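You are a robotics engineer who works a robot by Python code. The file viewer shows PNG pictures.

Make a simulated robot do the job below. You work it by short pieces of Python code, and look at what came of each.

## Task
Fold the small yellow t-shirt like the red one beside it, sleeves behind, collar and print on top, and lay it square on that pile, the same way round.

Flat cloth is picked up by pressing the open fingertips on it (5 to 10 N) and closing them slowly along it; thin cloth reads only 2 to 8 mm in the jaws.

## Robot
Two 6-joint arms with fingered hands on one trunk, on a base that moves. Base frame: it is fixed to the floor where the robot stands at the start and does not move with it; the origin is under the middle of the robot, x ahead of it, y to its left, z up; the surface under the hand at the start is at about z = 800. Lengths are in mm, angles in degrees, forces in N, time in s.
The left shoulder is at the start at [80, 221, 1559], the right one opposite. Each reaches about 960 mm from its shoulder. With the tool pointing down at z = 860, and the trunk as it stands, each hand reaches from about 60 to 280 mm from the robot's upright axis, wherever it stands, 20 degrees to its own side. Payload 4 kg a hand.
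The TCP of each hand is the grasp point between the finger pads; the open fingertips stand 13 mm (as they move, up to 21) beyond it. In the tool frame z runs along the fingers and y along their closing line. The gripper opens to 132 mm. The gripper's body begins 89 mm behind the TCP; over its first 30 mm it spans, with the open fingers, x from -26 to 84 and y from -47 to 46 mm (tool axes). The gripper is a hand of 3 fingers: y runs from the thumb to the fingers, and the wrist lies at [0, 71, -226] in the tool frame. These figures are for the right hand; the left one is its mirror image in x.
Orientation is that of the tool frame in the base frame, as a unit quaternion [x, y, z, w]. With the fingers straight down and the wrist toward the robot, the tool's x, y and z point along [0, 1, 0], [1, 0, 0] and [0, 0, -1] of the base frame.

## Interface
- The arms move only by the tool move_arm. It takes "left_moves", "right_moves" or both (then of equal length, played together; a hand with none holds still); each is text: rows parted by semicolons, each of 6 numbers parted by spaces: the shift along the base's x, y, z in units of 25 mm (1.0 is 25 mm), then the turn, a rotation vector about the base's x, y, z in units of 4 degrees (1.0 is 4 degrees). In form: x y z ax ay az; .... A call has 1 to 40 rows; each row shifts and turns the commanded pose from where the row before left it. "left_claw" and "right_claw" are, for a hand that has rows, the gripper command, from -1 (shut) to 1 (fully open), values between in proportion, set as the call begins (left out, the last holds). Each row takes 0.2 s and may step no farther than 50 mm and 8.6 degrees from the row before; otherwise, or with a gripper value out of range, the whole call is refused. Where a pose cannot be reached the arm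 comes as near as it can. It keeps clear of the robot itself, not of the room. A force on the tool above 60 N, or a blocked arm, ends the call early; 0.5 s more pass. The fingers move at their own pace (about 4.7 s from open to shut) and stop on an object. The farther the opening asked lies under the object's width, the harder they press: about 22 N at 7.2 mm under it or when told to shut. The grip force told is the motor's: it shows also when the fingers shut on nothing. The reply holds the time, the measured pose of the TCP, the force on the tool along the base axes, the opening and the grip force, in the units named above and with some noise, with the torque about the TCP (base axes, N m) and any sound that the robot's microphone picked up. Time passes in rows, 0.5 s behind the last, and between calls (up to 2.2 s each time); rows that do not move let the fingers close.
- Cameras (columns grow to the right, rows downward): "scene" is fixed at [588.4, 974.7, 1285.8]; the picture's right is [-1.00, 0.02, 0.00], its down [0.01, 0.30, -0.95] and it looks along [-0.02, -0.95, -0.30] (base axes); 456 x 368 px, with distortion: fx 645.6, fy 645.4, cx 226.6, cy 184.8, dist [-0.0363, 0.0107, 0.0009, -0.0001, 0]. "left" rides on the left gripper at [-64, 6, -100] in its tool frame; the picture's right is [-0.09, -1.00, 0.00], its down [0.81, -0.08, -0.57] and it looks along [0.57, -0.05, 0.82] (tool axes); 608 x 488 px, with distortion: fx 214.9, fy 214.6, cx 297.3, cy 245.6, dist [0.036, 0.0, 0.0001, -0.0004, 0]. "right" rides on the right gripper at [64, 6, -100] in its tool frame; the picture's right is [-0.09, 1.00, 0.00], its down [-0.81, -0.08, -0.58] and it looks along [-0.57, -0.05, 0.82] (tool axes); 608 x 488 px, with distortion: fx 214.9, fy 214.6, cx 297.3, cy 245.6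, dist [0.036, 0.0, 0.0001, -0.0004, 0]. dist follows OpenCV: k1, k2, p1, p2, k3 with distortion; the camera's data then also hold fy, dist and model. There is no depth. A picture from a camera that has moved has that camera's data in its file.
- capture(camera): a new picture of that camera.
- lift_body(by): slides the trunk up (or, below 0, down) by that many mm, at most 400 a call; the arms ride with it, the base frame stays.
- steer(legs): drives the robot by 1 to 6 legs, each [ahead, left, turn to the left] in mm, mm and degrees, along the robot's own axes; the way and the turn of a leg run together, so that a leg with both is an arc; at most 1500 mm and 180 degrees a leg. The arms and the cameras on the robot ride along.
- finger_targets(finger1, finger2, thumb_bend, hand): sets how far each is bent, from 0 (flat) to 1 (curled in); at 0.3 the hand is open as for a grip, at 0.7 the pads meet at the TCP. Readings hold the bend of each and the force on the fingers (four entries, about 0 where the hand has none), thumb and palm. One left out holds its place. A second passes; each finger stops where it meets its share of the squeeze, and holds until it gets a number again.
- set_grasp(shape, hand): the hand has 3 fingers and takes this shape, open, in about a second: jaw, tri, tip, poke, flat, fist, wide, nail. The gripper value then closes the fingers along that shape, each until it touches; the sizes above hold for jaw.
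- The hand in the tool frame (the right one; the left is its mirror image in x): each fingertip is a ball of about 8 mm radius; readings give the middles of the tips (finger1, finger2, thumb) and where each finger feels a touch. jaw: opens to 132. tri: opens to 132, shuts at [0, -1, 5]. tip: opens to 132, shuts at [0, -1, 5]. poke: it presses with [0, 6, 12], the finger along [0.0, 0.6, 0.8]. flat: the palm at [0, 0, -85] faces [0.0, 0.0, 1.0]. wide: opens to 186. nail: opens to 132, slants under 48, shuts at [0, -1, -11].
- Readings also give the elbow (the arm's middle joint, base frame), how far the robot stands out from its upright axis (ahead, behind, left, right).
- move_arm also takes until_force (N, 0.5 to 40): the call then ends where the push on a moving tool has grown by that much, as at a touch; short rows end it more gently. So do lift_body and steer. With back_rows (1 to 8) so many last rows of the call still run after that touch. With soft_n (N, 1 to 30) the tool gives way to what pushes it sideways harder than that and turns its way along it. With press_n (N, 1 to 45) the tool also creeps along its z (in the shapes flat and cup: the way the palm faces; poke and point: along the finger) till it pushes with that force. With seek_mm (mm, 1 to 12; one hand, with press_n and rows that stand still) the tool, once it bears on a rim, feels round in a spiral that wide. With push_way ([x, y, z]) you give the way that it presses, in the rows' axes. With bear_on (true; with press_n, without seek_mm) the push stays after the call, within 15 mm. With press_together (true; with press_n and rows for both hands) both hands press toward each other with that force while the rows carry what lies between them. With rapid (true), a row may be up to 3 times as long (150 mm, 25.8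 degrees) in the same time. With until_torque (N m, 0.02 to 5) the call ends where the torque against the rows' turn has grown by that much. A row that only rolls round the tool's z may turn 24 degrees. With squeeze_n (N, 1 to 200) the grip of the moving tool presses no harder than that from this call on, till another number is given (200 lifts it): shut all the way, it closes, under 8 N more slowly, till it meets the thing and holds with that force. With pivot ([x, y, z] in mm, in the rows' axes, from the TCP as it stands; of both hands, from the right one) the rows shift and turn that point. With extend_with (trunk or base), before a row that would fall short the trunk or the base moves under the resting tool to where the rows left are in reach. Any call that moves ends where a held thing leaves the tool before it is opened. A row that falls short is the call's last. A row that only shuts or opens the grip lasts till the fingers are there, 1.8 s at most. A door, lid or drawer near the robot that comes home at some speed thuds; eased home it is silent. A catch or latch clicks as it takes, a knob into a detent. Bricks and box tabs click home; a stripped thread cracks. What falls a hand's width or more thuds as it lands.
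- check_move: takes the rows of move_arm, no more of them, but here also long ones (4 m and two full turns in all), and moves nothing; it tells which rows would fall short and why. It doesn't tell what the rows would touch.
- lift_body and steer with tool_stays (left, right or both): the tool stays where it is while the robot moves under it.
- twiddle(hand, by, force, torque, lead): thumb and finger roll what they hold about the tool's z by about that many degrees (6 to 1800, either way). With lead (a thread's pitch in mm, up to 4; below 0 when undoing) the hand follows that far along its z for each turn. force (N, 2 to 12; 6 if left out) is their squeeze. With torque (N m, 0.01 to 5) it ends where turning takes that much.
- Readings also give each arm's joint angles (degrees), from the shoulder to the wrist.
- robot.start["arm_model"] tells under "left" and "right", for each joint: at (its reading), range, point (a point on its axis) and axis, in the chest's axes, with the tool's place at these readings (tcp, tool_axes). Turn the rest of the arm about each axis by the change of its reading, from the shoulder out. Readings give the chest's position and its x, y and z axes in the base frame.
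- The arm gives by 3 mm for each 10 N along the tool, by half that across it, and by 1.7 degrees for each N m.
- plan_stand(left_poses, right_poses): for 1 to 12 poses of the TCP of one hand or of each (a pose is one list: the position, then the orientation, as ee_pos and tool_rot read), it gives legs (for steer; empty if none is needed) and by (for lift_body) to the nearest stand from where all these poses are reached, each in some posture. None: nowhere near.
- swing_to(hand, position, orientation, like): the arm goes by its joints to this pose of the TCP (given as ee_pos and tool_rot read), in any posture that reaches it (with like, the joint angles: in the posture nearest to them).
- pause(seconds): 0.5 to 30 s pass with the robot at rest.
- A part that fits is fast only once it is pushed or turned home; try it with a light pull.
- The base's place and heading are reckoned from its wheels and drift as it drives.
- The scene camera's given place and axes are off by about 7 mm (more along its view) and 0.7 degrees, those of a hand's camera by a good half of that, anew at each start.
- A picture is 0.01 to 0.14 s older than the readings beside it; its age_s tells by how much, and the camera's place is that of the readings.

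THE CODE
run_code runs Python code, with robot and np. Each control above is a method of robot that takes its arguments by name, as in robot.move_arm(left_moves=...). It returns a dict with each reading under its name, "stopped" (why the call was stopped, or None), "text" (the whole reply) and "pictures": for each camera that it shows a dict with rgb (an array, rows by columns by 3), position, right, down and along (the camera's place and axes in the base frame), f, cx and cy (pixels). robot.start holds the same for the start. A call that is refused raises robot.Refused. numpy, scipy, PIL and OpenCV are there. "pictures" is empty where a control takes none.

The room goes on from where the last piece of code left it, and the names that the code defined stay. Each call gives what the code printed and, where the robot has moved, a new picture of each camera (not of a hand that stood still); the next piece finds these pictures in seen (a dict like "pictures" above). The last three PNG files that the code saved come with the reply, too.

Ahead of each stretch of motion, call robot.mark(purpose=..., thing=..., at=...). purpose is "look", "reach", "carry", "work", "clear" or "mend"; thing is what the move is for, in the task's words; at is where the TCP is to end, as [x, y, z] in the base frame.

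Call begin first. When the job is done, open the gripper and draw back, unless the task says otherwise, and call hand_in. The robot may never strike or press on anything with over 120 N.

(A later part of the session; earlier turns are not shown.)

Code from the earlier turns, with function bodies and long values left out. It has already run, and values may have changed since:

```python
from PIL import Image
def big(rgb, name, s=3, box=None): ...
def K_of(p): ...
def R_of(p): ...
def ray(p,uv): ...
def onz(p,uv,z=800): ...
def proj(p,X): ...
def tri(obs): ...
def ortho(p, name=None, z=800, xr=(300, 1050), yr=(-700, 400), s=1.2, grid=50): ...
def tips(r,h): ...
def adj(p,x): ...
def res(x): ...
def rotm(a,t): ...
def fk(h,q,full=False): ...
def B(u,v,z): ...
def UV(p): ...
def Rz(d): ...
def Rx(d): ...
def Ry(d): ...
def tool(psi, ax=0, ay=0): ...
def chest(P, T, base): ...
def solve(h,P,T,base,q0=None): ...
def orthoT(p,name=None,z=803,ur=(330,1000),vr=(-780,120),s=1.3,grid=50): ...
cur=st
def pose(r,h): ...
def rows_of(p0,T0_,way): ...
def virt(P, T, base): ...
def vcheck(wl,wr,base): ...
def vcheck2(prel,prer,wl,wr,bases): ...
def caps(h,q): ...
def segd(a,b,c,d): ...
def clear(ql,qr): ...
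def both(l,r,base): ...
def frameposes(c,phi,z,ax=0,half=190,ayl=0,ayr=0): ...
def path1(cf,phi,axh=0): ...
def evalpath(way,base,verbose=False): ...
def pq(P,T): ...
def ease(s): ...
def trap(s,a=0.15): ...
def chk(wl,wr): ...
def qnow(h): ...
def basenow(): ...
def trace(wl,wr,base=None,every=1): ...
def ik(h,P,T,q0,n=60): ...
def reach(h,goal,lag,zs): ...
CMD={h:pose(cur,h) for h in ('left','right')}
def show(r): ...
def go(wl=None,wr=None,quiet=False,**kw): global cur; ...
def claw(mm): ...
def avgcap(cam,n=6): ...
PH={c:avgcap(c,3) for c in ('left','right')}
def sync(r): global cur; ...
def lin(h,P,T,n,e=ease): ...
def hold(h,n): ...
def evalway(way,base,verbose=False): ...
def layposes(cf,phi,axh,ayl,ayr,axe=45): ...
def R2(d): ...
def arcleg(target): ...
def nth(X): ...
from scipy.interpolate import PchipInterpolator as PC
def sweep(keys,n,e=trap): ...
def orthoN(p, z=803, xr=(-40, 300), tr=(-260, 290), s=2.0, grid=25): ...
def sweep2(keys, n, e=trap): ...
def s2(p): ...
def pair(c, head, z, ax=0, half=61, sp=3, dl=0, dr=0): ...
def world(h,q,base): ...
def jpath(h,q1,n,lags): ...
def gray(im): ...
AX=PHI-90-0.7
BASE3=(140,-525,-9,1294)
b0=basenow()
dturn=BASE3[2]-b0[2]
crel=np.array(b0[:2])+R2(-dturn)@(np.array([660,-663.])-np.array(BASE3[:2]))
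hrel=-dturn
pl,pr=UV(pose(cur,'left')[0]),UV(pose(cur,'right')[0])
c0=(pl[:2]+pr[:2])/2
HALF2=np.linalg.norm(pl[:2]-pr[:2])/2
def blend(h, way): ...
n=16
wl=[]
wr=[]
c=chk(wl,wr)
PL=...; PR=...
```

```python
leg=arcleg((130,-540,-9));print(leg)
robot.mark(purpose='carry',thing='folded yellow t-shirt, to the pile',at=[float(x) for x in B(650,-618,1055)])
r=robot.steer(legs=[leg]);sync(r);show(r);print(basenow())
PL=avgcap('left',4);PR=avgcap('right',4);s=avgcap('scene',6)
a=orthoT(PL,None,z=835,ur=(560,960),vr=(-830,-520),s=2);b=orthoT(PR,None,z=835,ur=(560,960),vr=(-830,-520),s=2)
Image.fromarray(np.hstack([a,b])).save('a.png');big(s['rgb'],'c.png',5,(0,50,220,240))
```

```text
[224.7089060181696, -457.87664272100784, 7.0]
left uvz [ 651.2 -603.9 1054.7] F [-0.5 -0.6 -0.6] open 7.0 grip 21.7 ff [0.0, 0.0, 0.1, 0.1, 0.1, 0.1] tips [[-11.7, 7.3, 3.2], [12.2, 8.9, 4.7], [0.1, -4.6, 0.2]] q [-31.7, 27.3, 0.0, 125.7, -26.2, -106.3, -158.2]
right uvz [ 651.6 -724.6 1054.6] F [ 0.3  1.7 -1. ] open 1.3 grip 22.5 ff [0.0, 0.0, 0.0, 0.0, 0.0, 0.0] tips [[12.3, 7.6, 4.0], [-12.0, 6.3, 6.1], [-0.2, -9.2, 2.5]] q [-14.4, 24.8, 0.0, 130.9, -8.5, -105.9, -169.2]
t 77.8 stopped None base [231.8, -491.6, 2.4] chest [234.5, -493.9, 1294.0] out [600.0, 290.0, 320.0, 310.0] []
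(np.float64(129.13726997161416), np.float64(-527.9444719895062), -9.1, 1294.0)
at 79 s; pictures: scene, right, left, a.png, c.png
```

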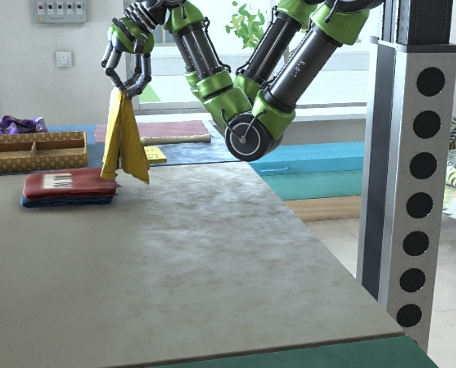

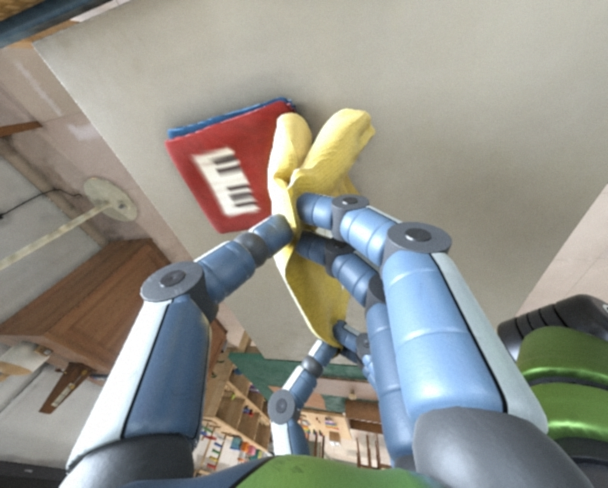

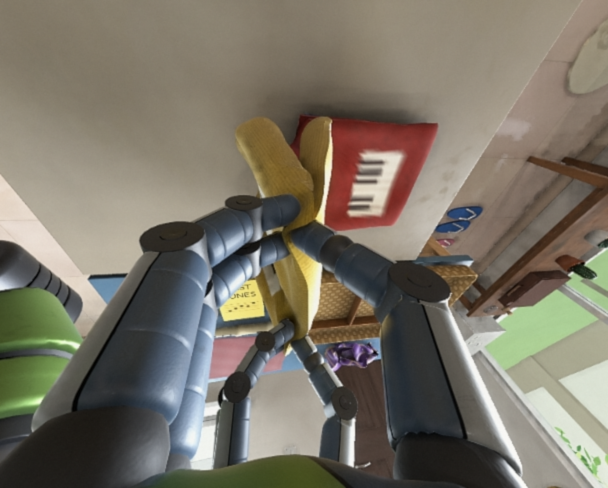

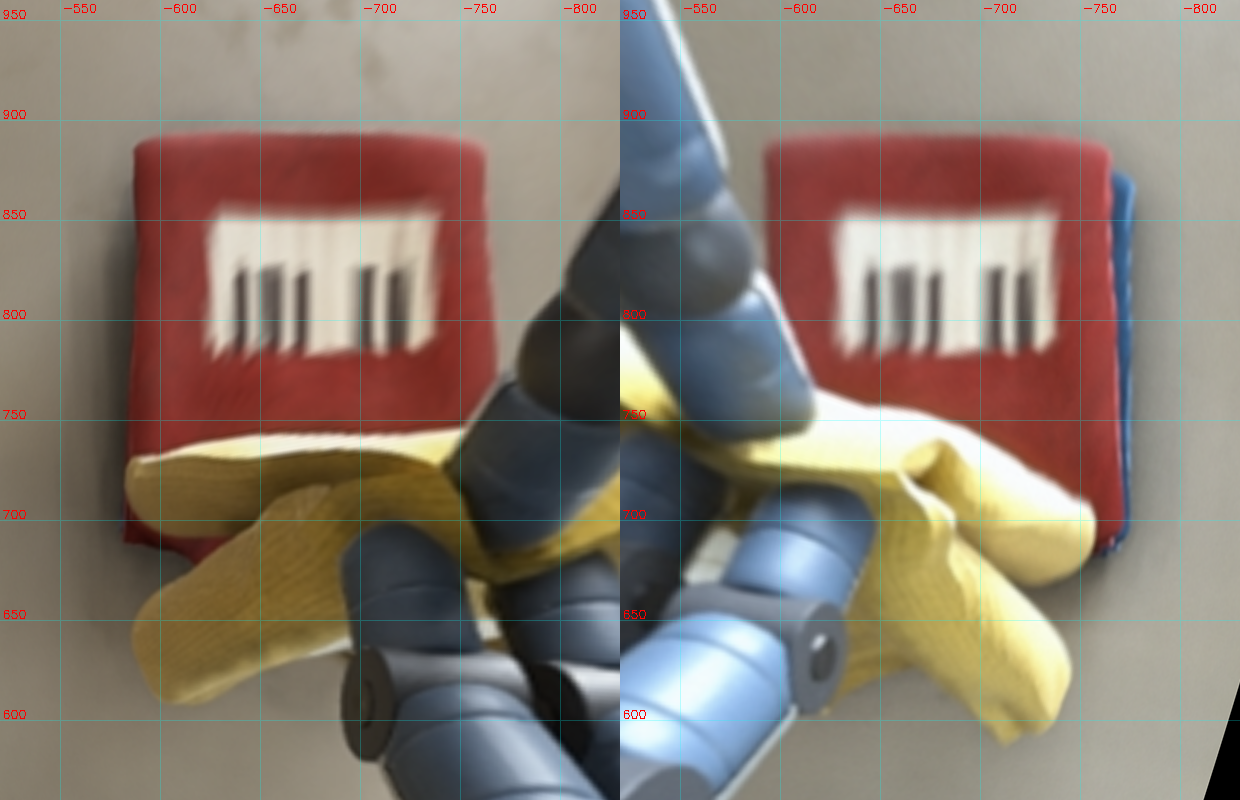

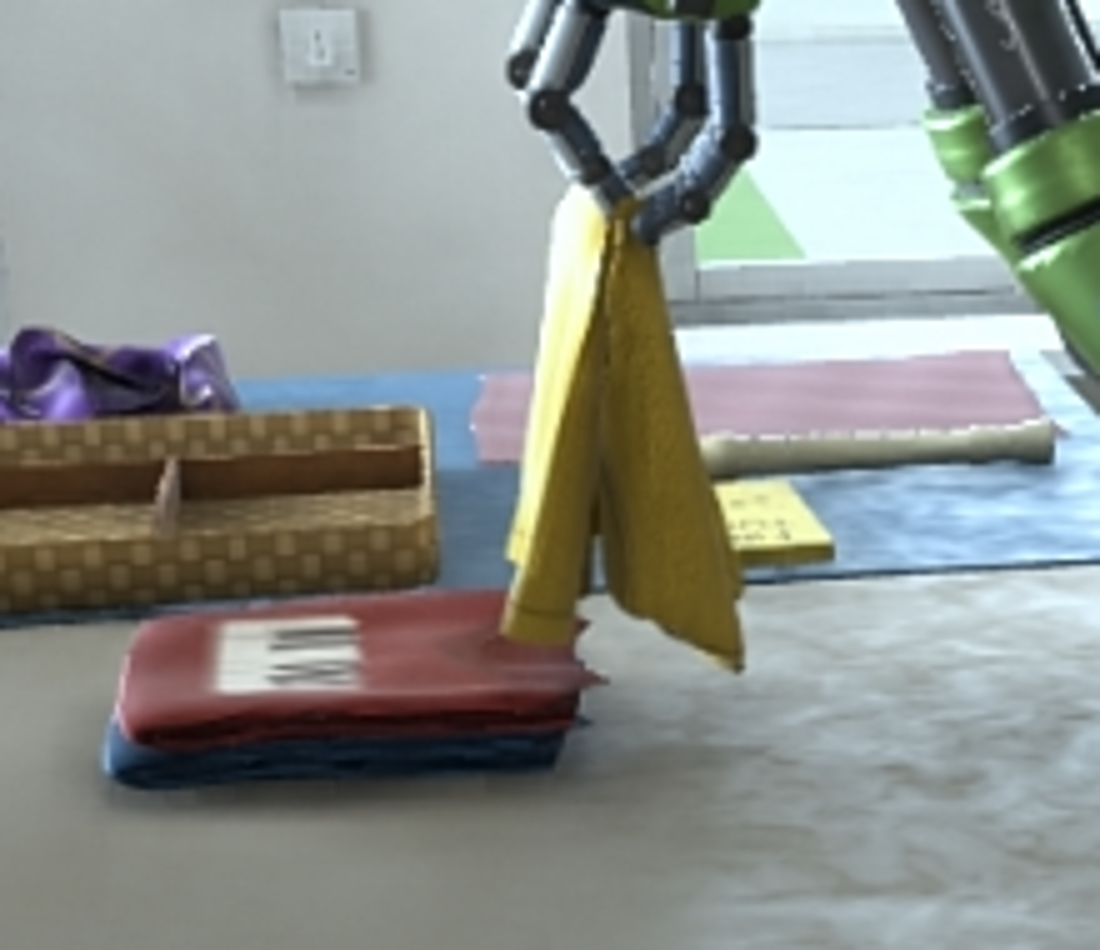

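```python
def s3(p):
    q=dict(p);q['position']=p['position']+B(-22,-12,0);return q
S3=s3(s)
print('tips',np.round((proj(S3,tips(cur,'left'))+.5-[0,50])*5))
for nme,obs in dict(pileFarL=[(PL,(438,124)),(PR,(221,234))],pileFarR=[(PL,(392,225)),(PR,(166,141))],printLL=[(PL,(404,153)),(PR,(226,217))],printLR=[(PL,(382,216)),(PR,(191,156))],hemL=[(PL,(330,119)),(S3,(100.2,176.6))],colL=[(PL,(237,131)),(S3,(147.5,183.5))],hemR=[(PR,(277,119)),(S3,(101,161))]).items():
    X,e=tri(obs);print(nme,UV(X),e)
b0=basenow()
for u,z,ax,dr in [(610,1010,8,-12),(620,1010,5,-12),(680,1000,0,-12),(780,940,-8,-11),(860,868,-15,-10),(860,868,-22,-10),(915,862,0,-10)]:
    print('  ',u,z,ax,both(*pair((u,-677),0.3,z,ax,HALF2+.3,sp=5,dl=-2,dr=dr),b0))
```

```text
tips [[646. 221.]
 [647. 211.]
 [619. 204.]]
pileFarL [ 888.2 -588.6  833.1] [array([-1.1, -0.2]), array([-0.7,  0.3])]
pileFarR [ 886.9 -763.9  831.2] [array([-0.8, -0.3]), array([-1. ,  0.3])]
printLL [ 852.6 -626.8  836.4] [array([0.1, 0. ]), array([ 0.1, -0.1])]
printLR [ 854.5 -737.8  837.5] [array([-0.3, -0.1]), array([-0.4,  0.1])]
hemL [ 718.1 -579.4  867. ] [array([-1.1, -0.3]), array([-0.6, -0.1])]
colL [ 609.7 -602.3  836.1] [array([-0.5, -0. ]), array([-0.3,  0. ])]
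hemR [ 705.8 -756.   853.2] [array([-2.3,  0.4]), array([1.1, 0.3])]
   610 1010 8 L [ -37.   20.  127.  -29. -104. -153.] e0 m11 R [ -13.   15.  136.   -8. -103. -168.] e0 m4 clear (21, 'wrist', 'wrist')
   620 1010 5 L [ -34.   22.  125.  -26. -106. -153.] e0 m9 R [ -12.   18.  132.   -7. -105. -168.] e0 m4 clear (22, 'wrist', 'wrist')
   680 1000 0 L [ -28.   28.  113.  -19. -104. -154.] e0 m11 R [ -11.   26.  117.   -5. -103. -167.] e0 m5 clear (26, 'wrist', 'wrist')
   780 940 -8 L [ -20.   37.   85.  -10.  -92. -154.] e0 m18 R [ -10.   37.   85.   -2.  -91. -167.] e0 m5 clear (32, 'wrist', 'wrist')
   860 868 -15 L [ -15.   53.   44.   -6.  -73. -154.] e0 m18 R [  -9.   55.   40.   -0.  -70. -168.] e0 m4 clear (36, 'wrist', 'wrist')
   860 868 -22 L [ -14.   64.   21.   -3.  -67. -155.] e0 m17 R [  -9.   69.   12.    1.  -62. -168.] e4 m4 clear (40, 'wrist', 'wrist')
   915 862 0 L [ -15.   51.   45.  -13.  -58. -152.] e0 m20 R [ -10.   54.   39.   -4.  -53. -166.] e0 m6 clear (28, 'wrist', 'wrist')
at 79 s; pictures: none, as the robot has not moved
```

```python
pl,pr=UV(pose(cur,'left')[0]),UV(pose(cur,'right')[0]);c0=(pl[:2]+pr[:2])/2;print(c0)
HP=60.4
def lay(keys,n,e=trap):
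    # keys: u, z, v, lean, head, dr
    keys=np.array(keys,float);L=np.r_[0,np.cumsum(np.linalg.norm(np.diff(keys[:,:2],axis=0),axis=1))];f=PC(L/L[-1],keys);wl=[];wr=[]
    for i in range(1,n+1):
        u,z,v,ax,hd,dr=f(e(i/n));l,r=pair((u,v),hd,z,ax,HP,5,-2,dr);wl.append(l);wr.append(r)
    return wl,wr
wl,wr=lay([(c0[0],1054.7,c0[1],10,0,-10),(617,1040,-673,8,0.2,-12),(614,1014,-676,6,0.3,-12),(700,1005,-676,0,0.3,-12),(768,975,-676,-6,0.3,-11),(815,936,-676,-11,0.3,-10),(860,886,-676,-16,0.3,-10)],34,lambda s:trap(s,0.12))
trace(wl,wr,every=4);c=chk(wl,wr);print(c)
if 'every row' in c:
    robot.mark(purpose='carry',thing='folded yellow t-shirt, lay it on the pile, collar toward the robot',at=[float(x) for x in wl[-1][0]])
    r=go(wl,wr)
    PL=avgcap('left',3);PR=avgcap('right',3);s=s3(avgcap('scene',6))
    big(PL['rgb'],'a.png',2.6,(0,70,480,380));big(PR['rgb'],'b.png',2.6,(128,70,608,380));big(s['rgb'],'c.png',8,(0,120,160,225))
```

```text
[ 651.4 -664.3]
0 [ -32.   27.  126.  -26. -106. -158.] 0 9 [ -14.   24.  131.   -8. -105. -169.] 0 3 (22, 'wrist', 'wrist')
4 [ -35.   24.  128.  -28. -108. -156.] 0 7 [ -14.   20.  135.   -9. -108. -169.] 0 3 (20, 'wrist', 'wrist')
8 [ -34.   22.  125.  -26. -107. -153.] 0 8 [ -12.   18.  132.   -7. -106. -168.] 0 4 (22, 'wrist', 'wrist')
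12 [ -28.   28.  115.  -20. -104. -154.] 0 11 [ -12.   25.  119.   -6. -103. -167.] 0 5 (24, 'wrist', 'wrist')
16 [ -24.   33.  103.  -15. -101. -155.] 0 14 [ -11.   32.  106.   -4. -100. -167.] 0 5 (27, 'wrist', 'wrist')
20 [ -21.   38.   91.  -12.  -96. -155.] 0 17 [ -10.   37.   92.   -3.  -95. -167.] 0 5 (30, 'wrist', 'wrist')
24 [ -18.   42.   78.   -9.  -91. -155.] 0 17 [ -10.   42.   77.   -2.  -89. -168.] 0 4 (33, 'wrist', 'wrist')
28 [ -16.   48.   61.   -7.  -83. -155.] 0 17 [ -10.   49.   59.   -1.  -81. -168.] 0 4 (35, 'wrist', 'wrist')
32 [ -15.   53.   46.   -6.  -76. -155.] 0 17 [  -9.   56.   41.   -0.  -73. -168.] 0 4 (37, 'wrist', 'wrist')
33 [ -15.   54.   45.   -5.  -75. -155.] 0 17 [  -9.   56.   40.   -0.  -72. -168.] 0 4 (37, 'wrist', 'wrist')
every row is in reach
left uvz [ 859.9 -614.8  885.1] F [-0.1  0.2  1. ] open 6.2 grip 22.6 ff [0.0, 0.0, 0.1, 0.1, 0.1, 0.1] tips [[-11.8, 6.8, 4.2], [12.2, 8.9, 4.7], [0.1, -4.6, 0.2]] q [-15.3, 53.2, 0.0, 47.2, -5.8, -76.2, -154.9]
right uvz [ 860.8 -735.4  886. ] F [-0.2  0.  -0.2] open 1.3 grip 22.0 ff [0.0, 0.0, 0.0, 0.0, 0.0, 0.1] tips [[12.3, 7.6, 4.0], [-12.0, 6.3, 6.1], [-0.2, -8.7, 3.0]] q [-9.3, 54.8, 0.0, 44.1, -0.3, -74.0, -167.4]
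t 86.6 stopped None base [231.8, -491.6, 2.5] chest [236.2, -492.8, 1294.0] out [840.0, 290.0, 310.0, 300.0] []
at 87 s; pictures: scene, right, left, a.png, b.png, c.png
```

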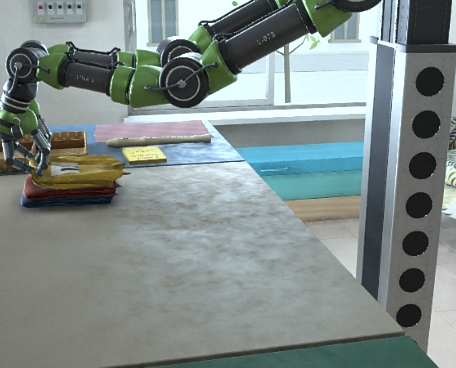

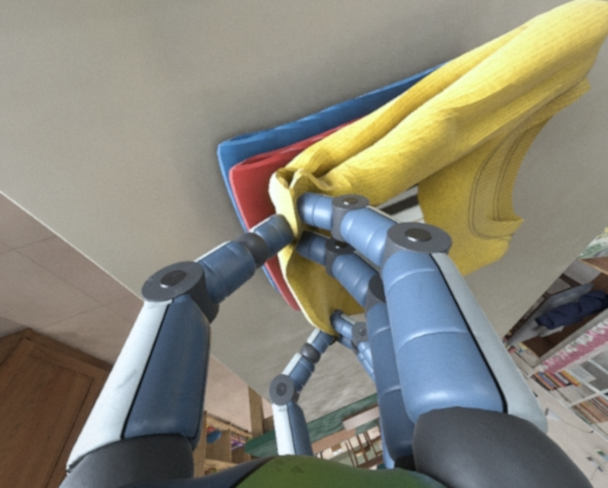

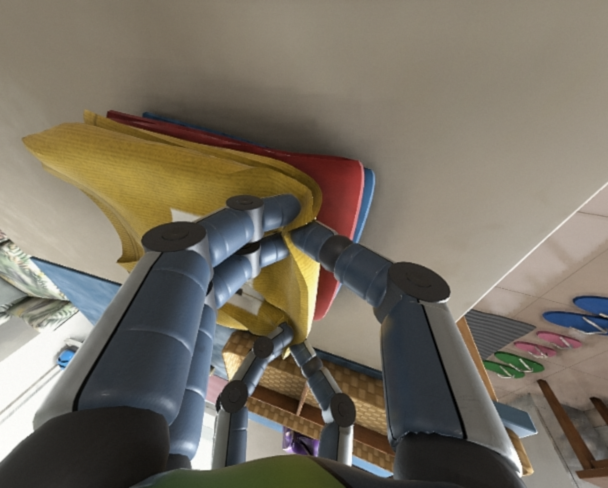

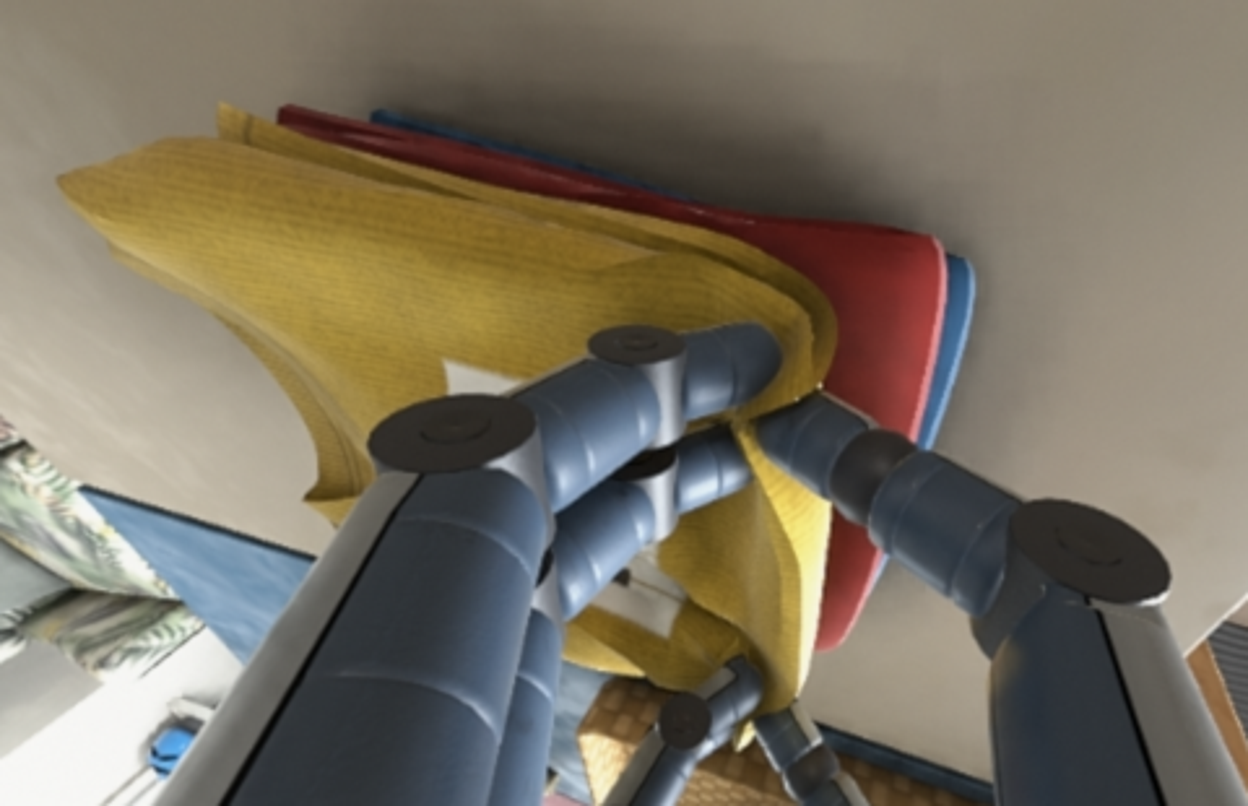

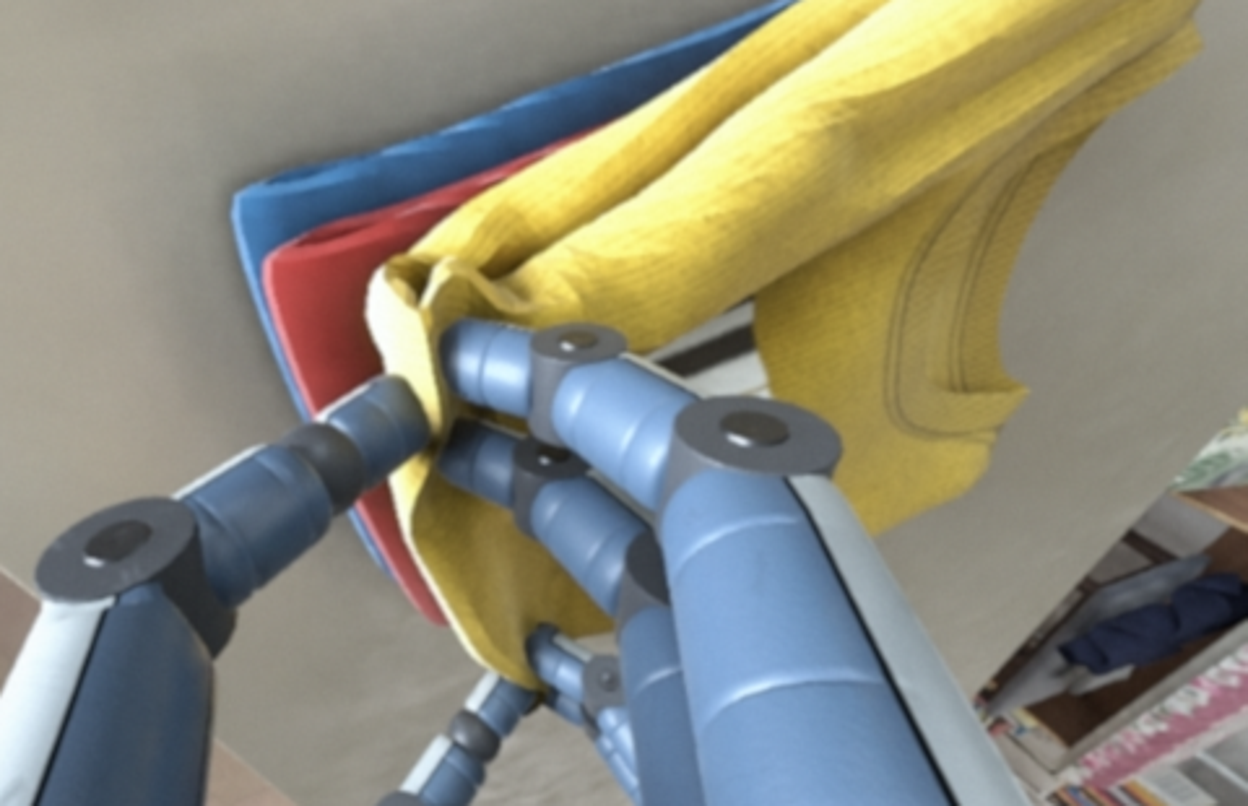

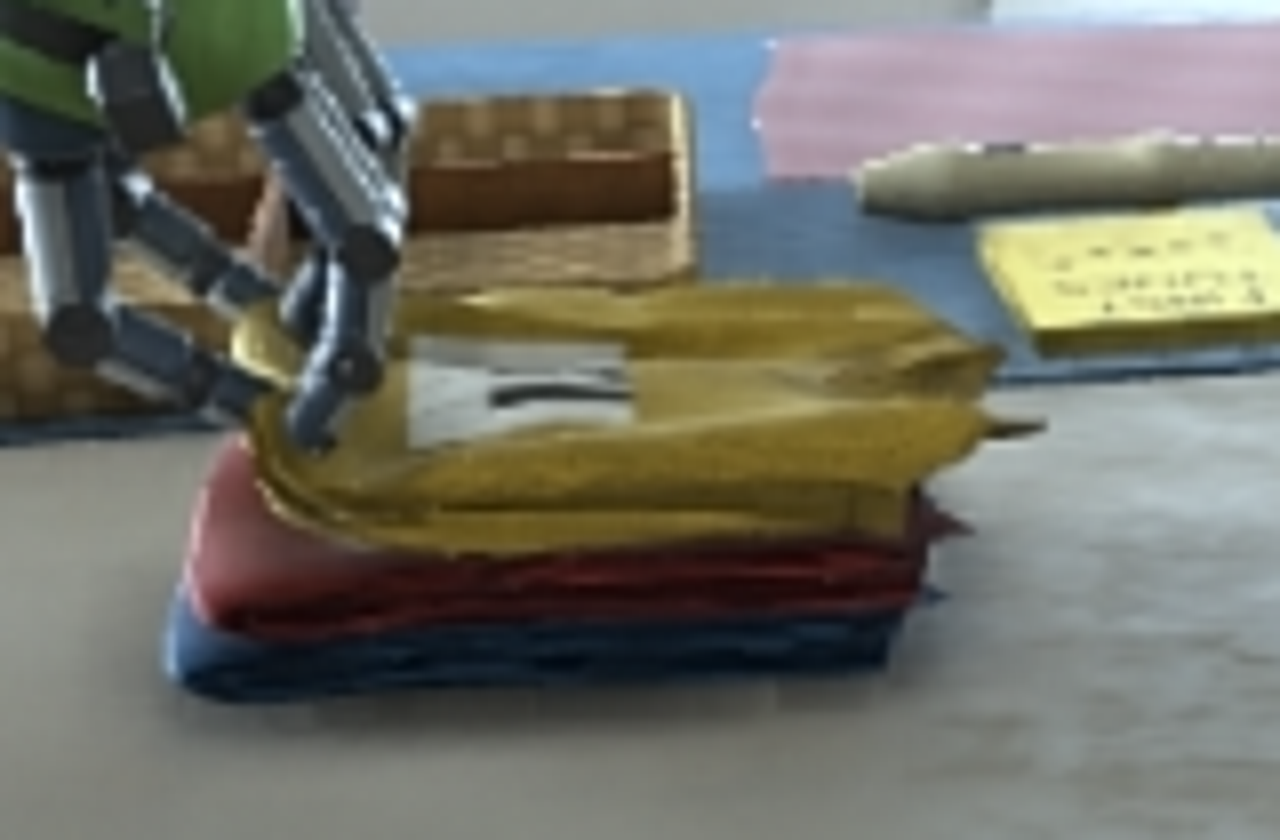

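```python
for nme,obs in dict(colL=[(PL,(22,139.5)),(s,(130.1,172.9))],colL2=[(PL,(22,139.5)),(PR,(524,219.5))],colR=[(PL,(117,261)),(PR,(591,86))],hemL=[(PL,(84,109)),(s,(113,186.4))],redsh=[(PL,(107,111)),(s,(115,190))],redtipL=[(s,(121.3,185.7)),(s,(121.3,185.7))][:0] or [(PL,(362,161)),(s,(25,196))],print_lowL=[(s,(51,175.8)),(PR,(0,0))][:0] or [(PL,(257,315)),(s,(51,162))]).items():
    X,e=tri(obs);print(nme,UV(X),e)
print('red tip L',UV(onz(s,(121.3,185.7),831)))
a=orthoT(PL,None,z=850,ur=(610,930),vr=(-830,-520),s=2);b=orthoT(PR,None,z=850,ur=(610,930),vr=(-830,-520),s=2)
Image.fromarray(np.hstack([a,b])).save('a.png')
```

```text
colL [ 648.6 -601.8  863.7] [array([-1.5,  0.4]), array([-0.1,  0.4])]
colL2 [ 617.8 -609.5  847.3] [array([ 0.9, -0. ]), array([0.7, 0.2])]
colR [ 639.6 -735.3  851.6] [array([-0.1,  0.1]), array([-0.2,  0. ])]
hemL [ 689.6 -579.8  841.5] [array([-0., -0.]), array([0., 0.])]
redsh [ 687.2 -583.3  828.5] [array([-5. ,  1.2]), array([-0.8,  1.3])]
redtipL [ 884.5 -586.2  829.9] [array([-1.5, -0.1]), array([-0.4,  0.1])]
print_lowL [ 826.7 -727.2  869. ] [array([ 3., -2.]), array([ 0.8, -1.1])]
red tip L [ 668.9 -614.   831. ]
at 87 s; pictures: a.png
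```

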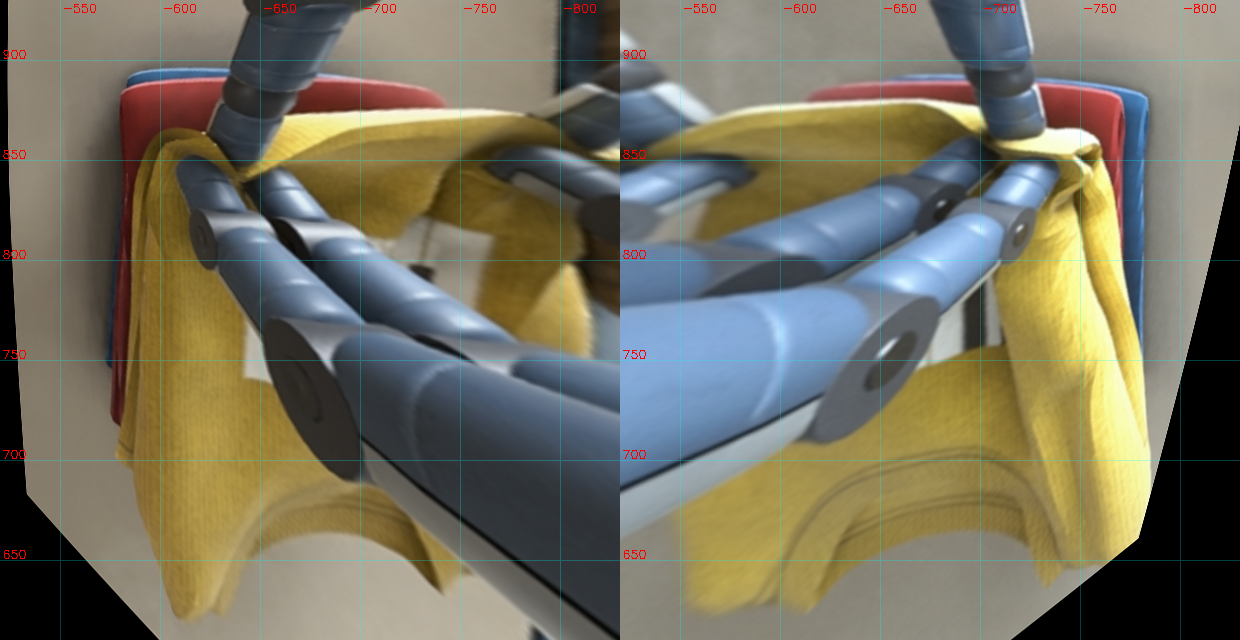

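```python
wl,wr=lay([(860,886,-676,-16,0.3,-10),(873,878,-676.5,-14.5,0.3,-10),(882,866,-677,-13,0.3,-10)],7,ease)
trace(wl,wr,every=7);c=chk(wl,wr);print(c)
if 'every row' in c:
    robot.mark(purpose='carry',thing='folded yellow t-shirt, set the fold down on the far end of the pile',at=[float(x) for x in wl[-1][0]])
    r=go(wl,wr)
    s0=s3(avgcap('scene',4));PL0=avgcap('left',2);PR0=avgcap('right',2)
    big(s0['rgb'],'c.png',8,(0,120,160,225))
    a=orthoT(PL0,None,z=845,ur=(610,930),vr=(-830,-520),s=2);b=orthoT(PR0,None,z=845,ur=(610,930),vr=(-830,-520),s=2)
    Image.fromarray(np.hstack([a,b])).save('a.png')
```

```text
0 [ -15.   54.   44.   -6.  -75. -155.] 0 17 [  -9.   56.   40.   -0.  -72. -168.] 0 4 (37, 'wrist', 'wrist')
6 [ -15.   57.   36.   -7.  -66. -154.] 0 18 [  -9.   61.   28.   -1.  -62. -167.] 0 5 (35, 'wrist', 'wrist')
every row is in reach
left uvz [ 881.8 -616.3  866.4] F [-0.3  0.5  2.3] open 6.2 grip 22.0 ff [0.1, 0.0, 0.0, 0.1, 0.0, 0.1] tips [[-11.8, 6.8, 4.2], [12.2, 8.9, 4.7], [0.1, -4.6, 0.2]] q [-15.0, 56.1, 0.0, 38.2, -6.9, -67.4, -154.4]
right uvz [ 883.1 -736.3  866.7] F [-0.8 -0.6  2.6] open 1.3 grip 21.7 ff [0.1, 0.1, 0.0, 0.1, 0.0, 0.0] tips [[12.3, 7.6, 4.0], [-11.9, 6.6, 5.3], [0.1, -8.9, 2.8]] q [-9.4, 59.1, 0.0, 32.2, -1.0, -63.7, -167.4]
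t 88.5 stopped None base [231.8, -491.6, 2.5] chest [235.4, -492.8, 1294.0] out [850.0, 290.0, 310.0, 300.0] []
at 89 s; pictures: scene, right, left, c.png, a.png
```

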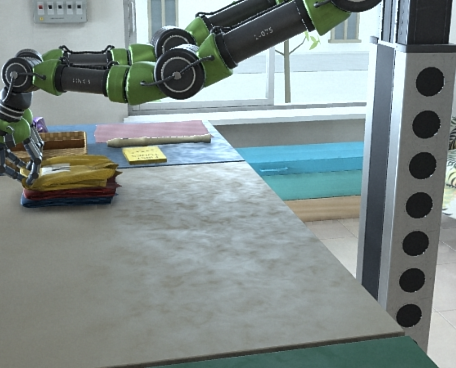

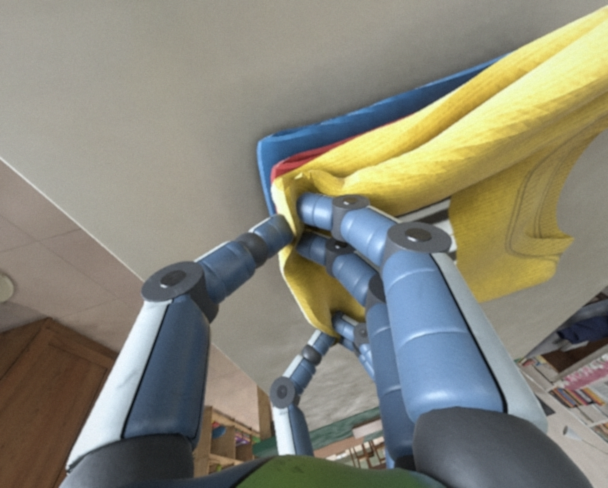

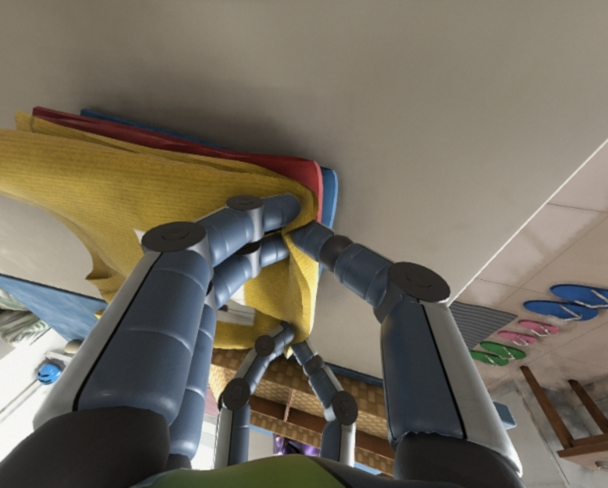

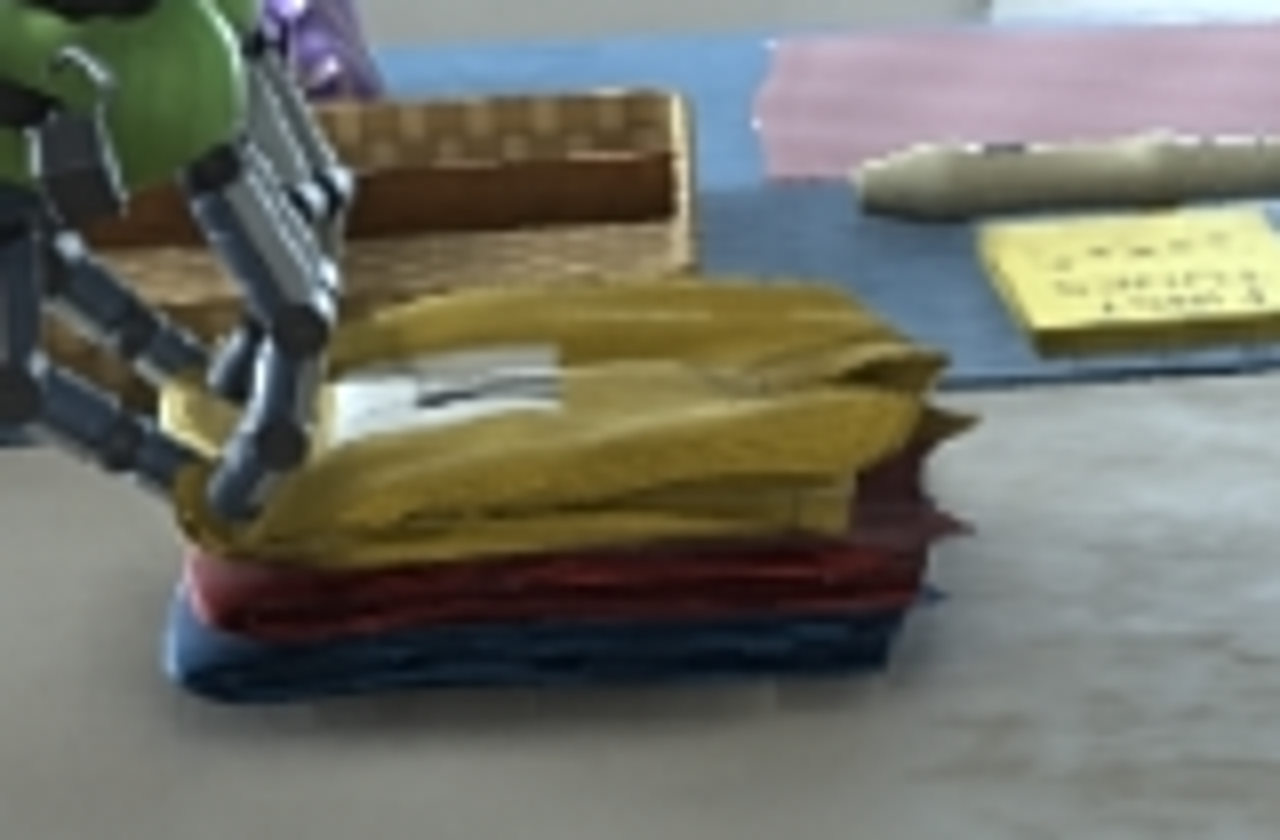

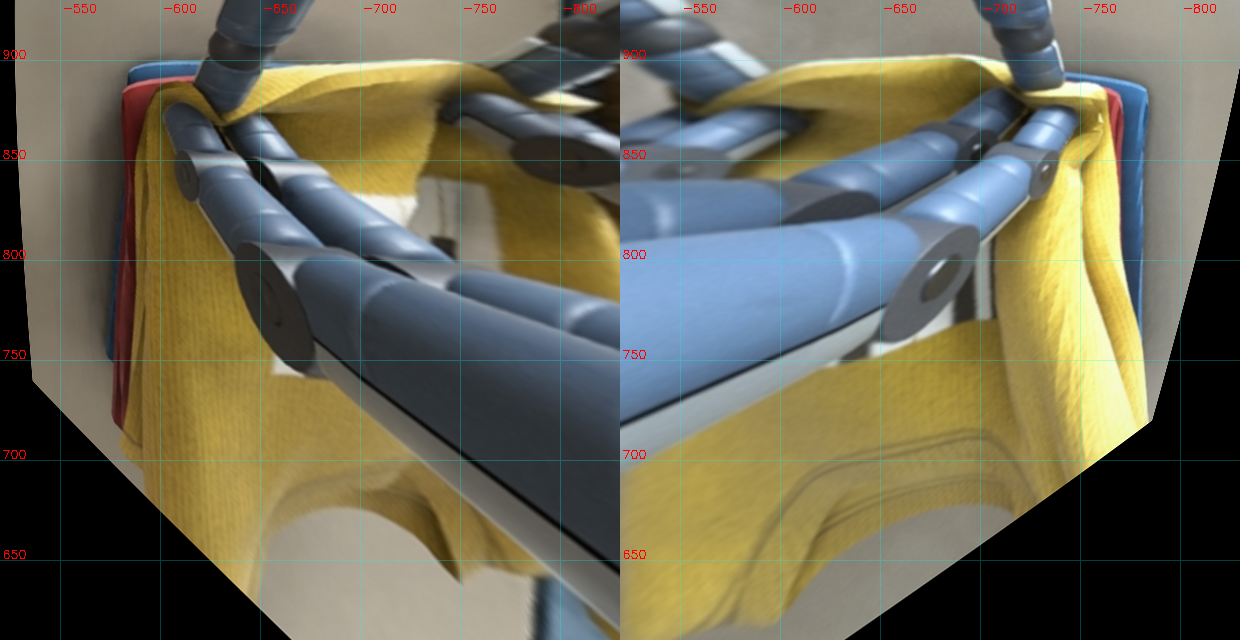

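```python
wl1,wr1=lay([(882,866,-677,-13,0.3,-10),(884,894,-677,-13,0.3,-10)],10,lambda s:s)
wl2,wr2=lay([(884,894,-677,-13,0.3,-10),(878,925,-677,-8,0.3,-10),(850,955,-677,0,0.3,-10)],8,lambda s:np.sin(s*np.pi/2))
wl=wl1+wl2;wr=wr1+wr2;c=chk(wl,wr);print(c)
if 'every row' in c:
    robot.mark(purpose='clear',thing='folded yellow t-shirt, let go',at=[float(x) for x in wl[-1][0]])
    r=go(wl,wr,left_claw=claw(90),right_claw=claw(90))
    s=s3(avgcap('scene',6));PL=avgcap('left',3);PR=avgcap('right',3)
    big(s['rgb'],'c.png',8,(0,120,160,225))
    a=orthoT(PL,None,z=860,ur=(610,930),vr=(-830,-520),s=2);b=orthoT(PR,None,z=860,ur=(610,930),vr=(-830,-520),s=2)
    Image.fromarray(np.hstack([a,b])).save('a.png')
```

```text
every row is in reach
left uvz [ 849.8 -616.5  955.1] F [0.  0.1 0.2] open 89.1 grip 0.0 ff [0.0, 0.0, 0.0, 0.0, 0.1, 0.0] tips [[-12.3, 53.3, 4.7], [11.7, 51.6, 6.3], [-0.9, -53.6, 3.9]] q [-18.2, 42.9, 0.0, 76.9, -12.6, -81.0, -155.2]
right uvz [ 850.1 -737.6  954.7] F [ 0.  -0.3 -1. ] open 90.7 grip 0.0 ff [0.1, 0.1, 0.0, 0.0, 0.1, 0.0] tips [[12.1, 51.5, 5.2], [-11.6, 52.6, 5.0], [0.3, -54.0, 4.1]] q [-10.3, 43.0, 0.0, 76.7, -3.7, -79.3, -167.7]
t 92.7 stopped None base [231.8, -491.6, 2.5] chest [235.6, -492.9, 1294.0] out [820.0, 290.0, 310.0, 300.0] []
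at 93 s; pictures: scene, right, left, c.png, a.png
```

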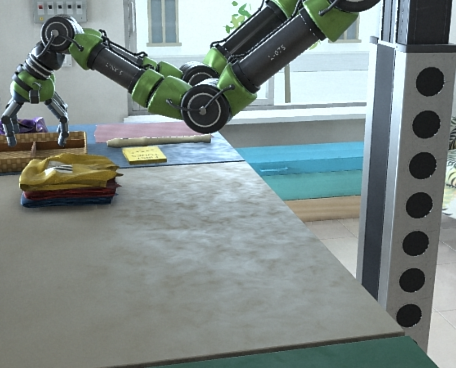

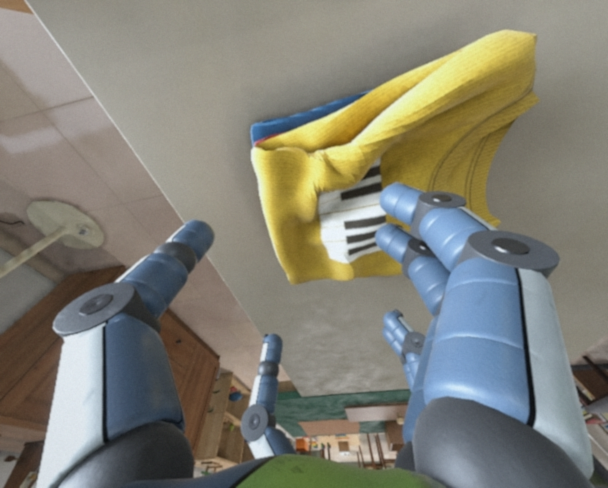

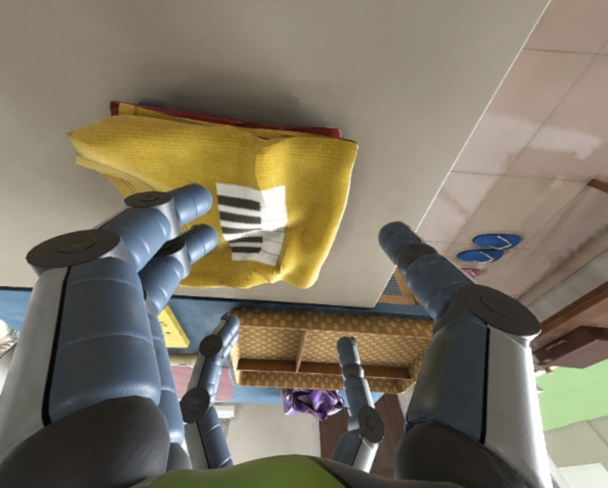

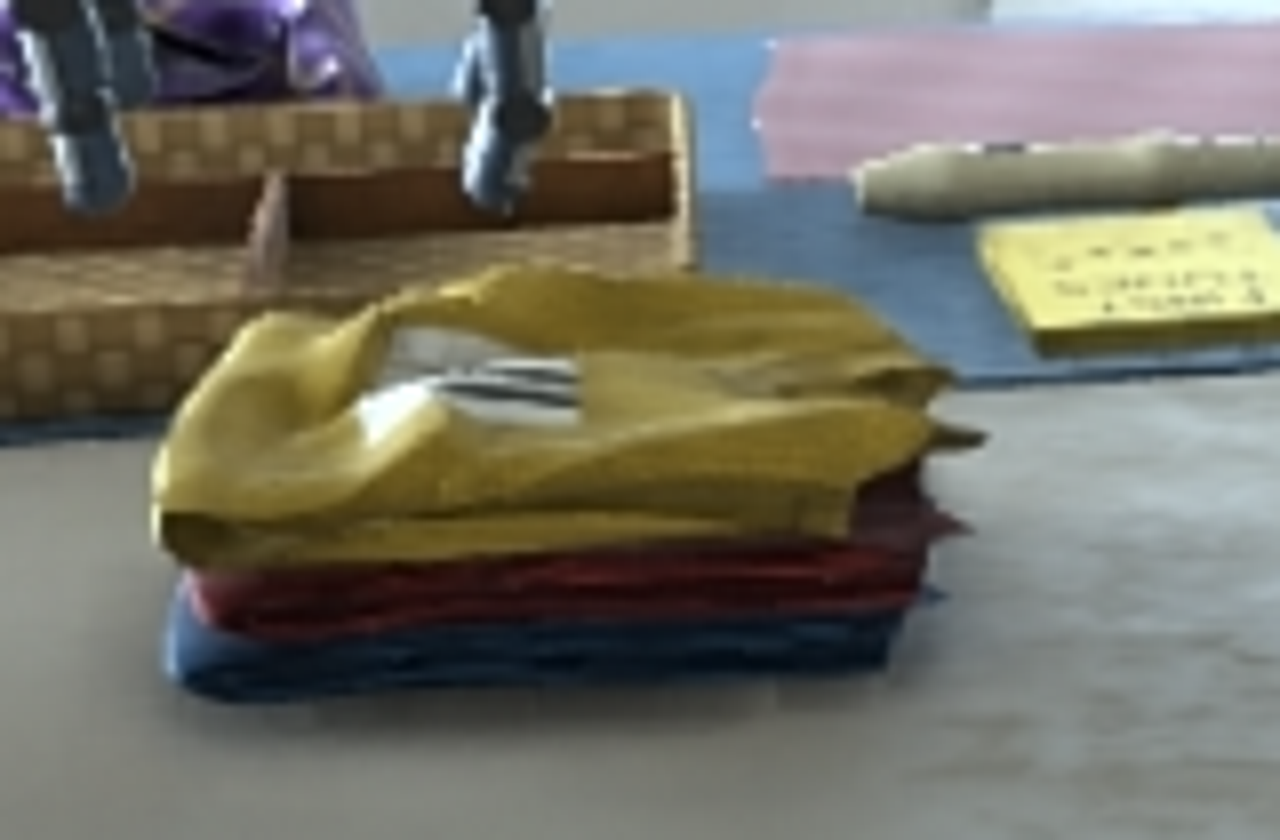

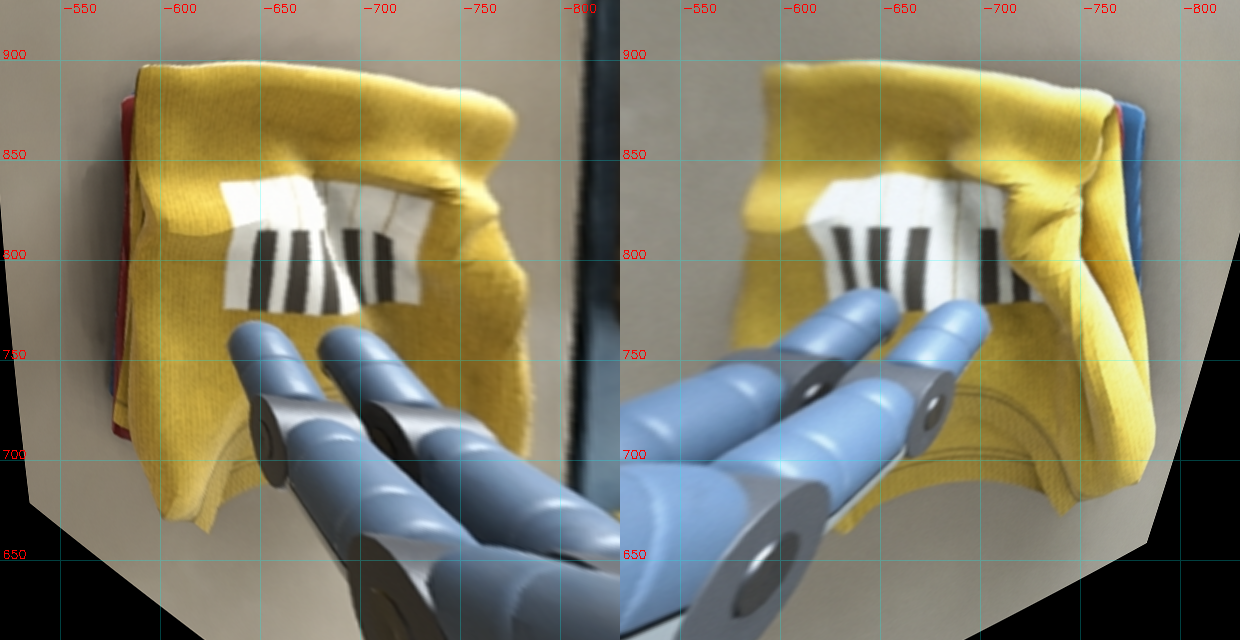

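```python
big(PL['rgb'],'a.png',4.3,(55,85,370,305));big(PR['rgb'],'b.png',4.3,(235,15,550,300))
S3=s
for nme,obs in dict(colL=[(PL,(67,135)),(s,(122.7,174.2))],colR=[(PR,(538,97)),(s,(118.5,166.5))],farL=[(PL,(358,143)),(PR,(291,282))],farR=[(PL,(312,286)),(PR,(252,148))],prLL=[(PL,(285,186)),(PR,(331,262))],prTL=[(PL,(216,183)),(s,(72,172.5))],kinkL=[(PL,(256,160)),(s,(55,169.5))],kinkR=[(PL,(241,290)),(s,(63,153.3))],prLR=[(PL,(278,266)),(PR,(320,194))]).items():
    X,e=tri(obs);print(nme,UV(X),e)
```

```text
colL [ 666.9 -603.2  860.1] [array([-4.1,  0.9]), array([-0.7,  0.9])]
colR [ 664.3 -737.7  844.3] [array([-6.3,  1.5]), array([ 0.9, -0.8])]
farL [ 898.1 -591.2  855.3] [array([-0.7, -0.1]), array([-0.4,  0.2])]
farR [ 879.4 -767.2  864.3] [array([-0.1, -0. ]), array([-0.1,  0. ])]
prLL [ 839.  -627.1  867.6] [array([-0.8, -0.1]), array([-0.6,  0.1])]
prTL [ 778.7 -629.7  865.3] [array([ 0.3, -0.1]), array([ 0.1, -0. ])]
kinkL [ 816.5 -601.4  882.5] [array([-1.9,  0.2]), array([-0.6,  0.2])]
kinkR [ 795.6 -755.6  881.7] [array([ 3.9, -1.8]), array([ 1.7, -1.1])]
prLR [ 834.4 -720.   876.4] [array([-0.4, -0. ]), array([-0.5,  0.1])]
at 93 s; pictures: a.png, b.png
```

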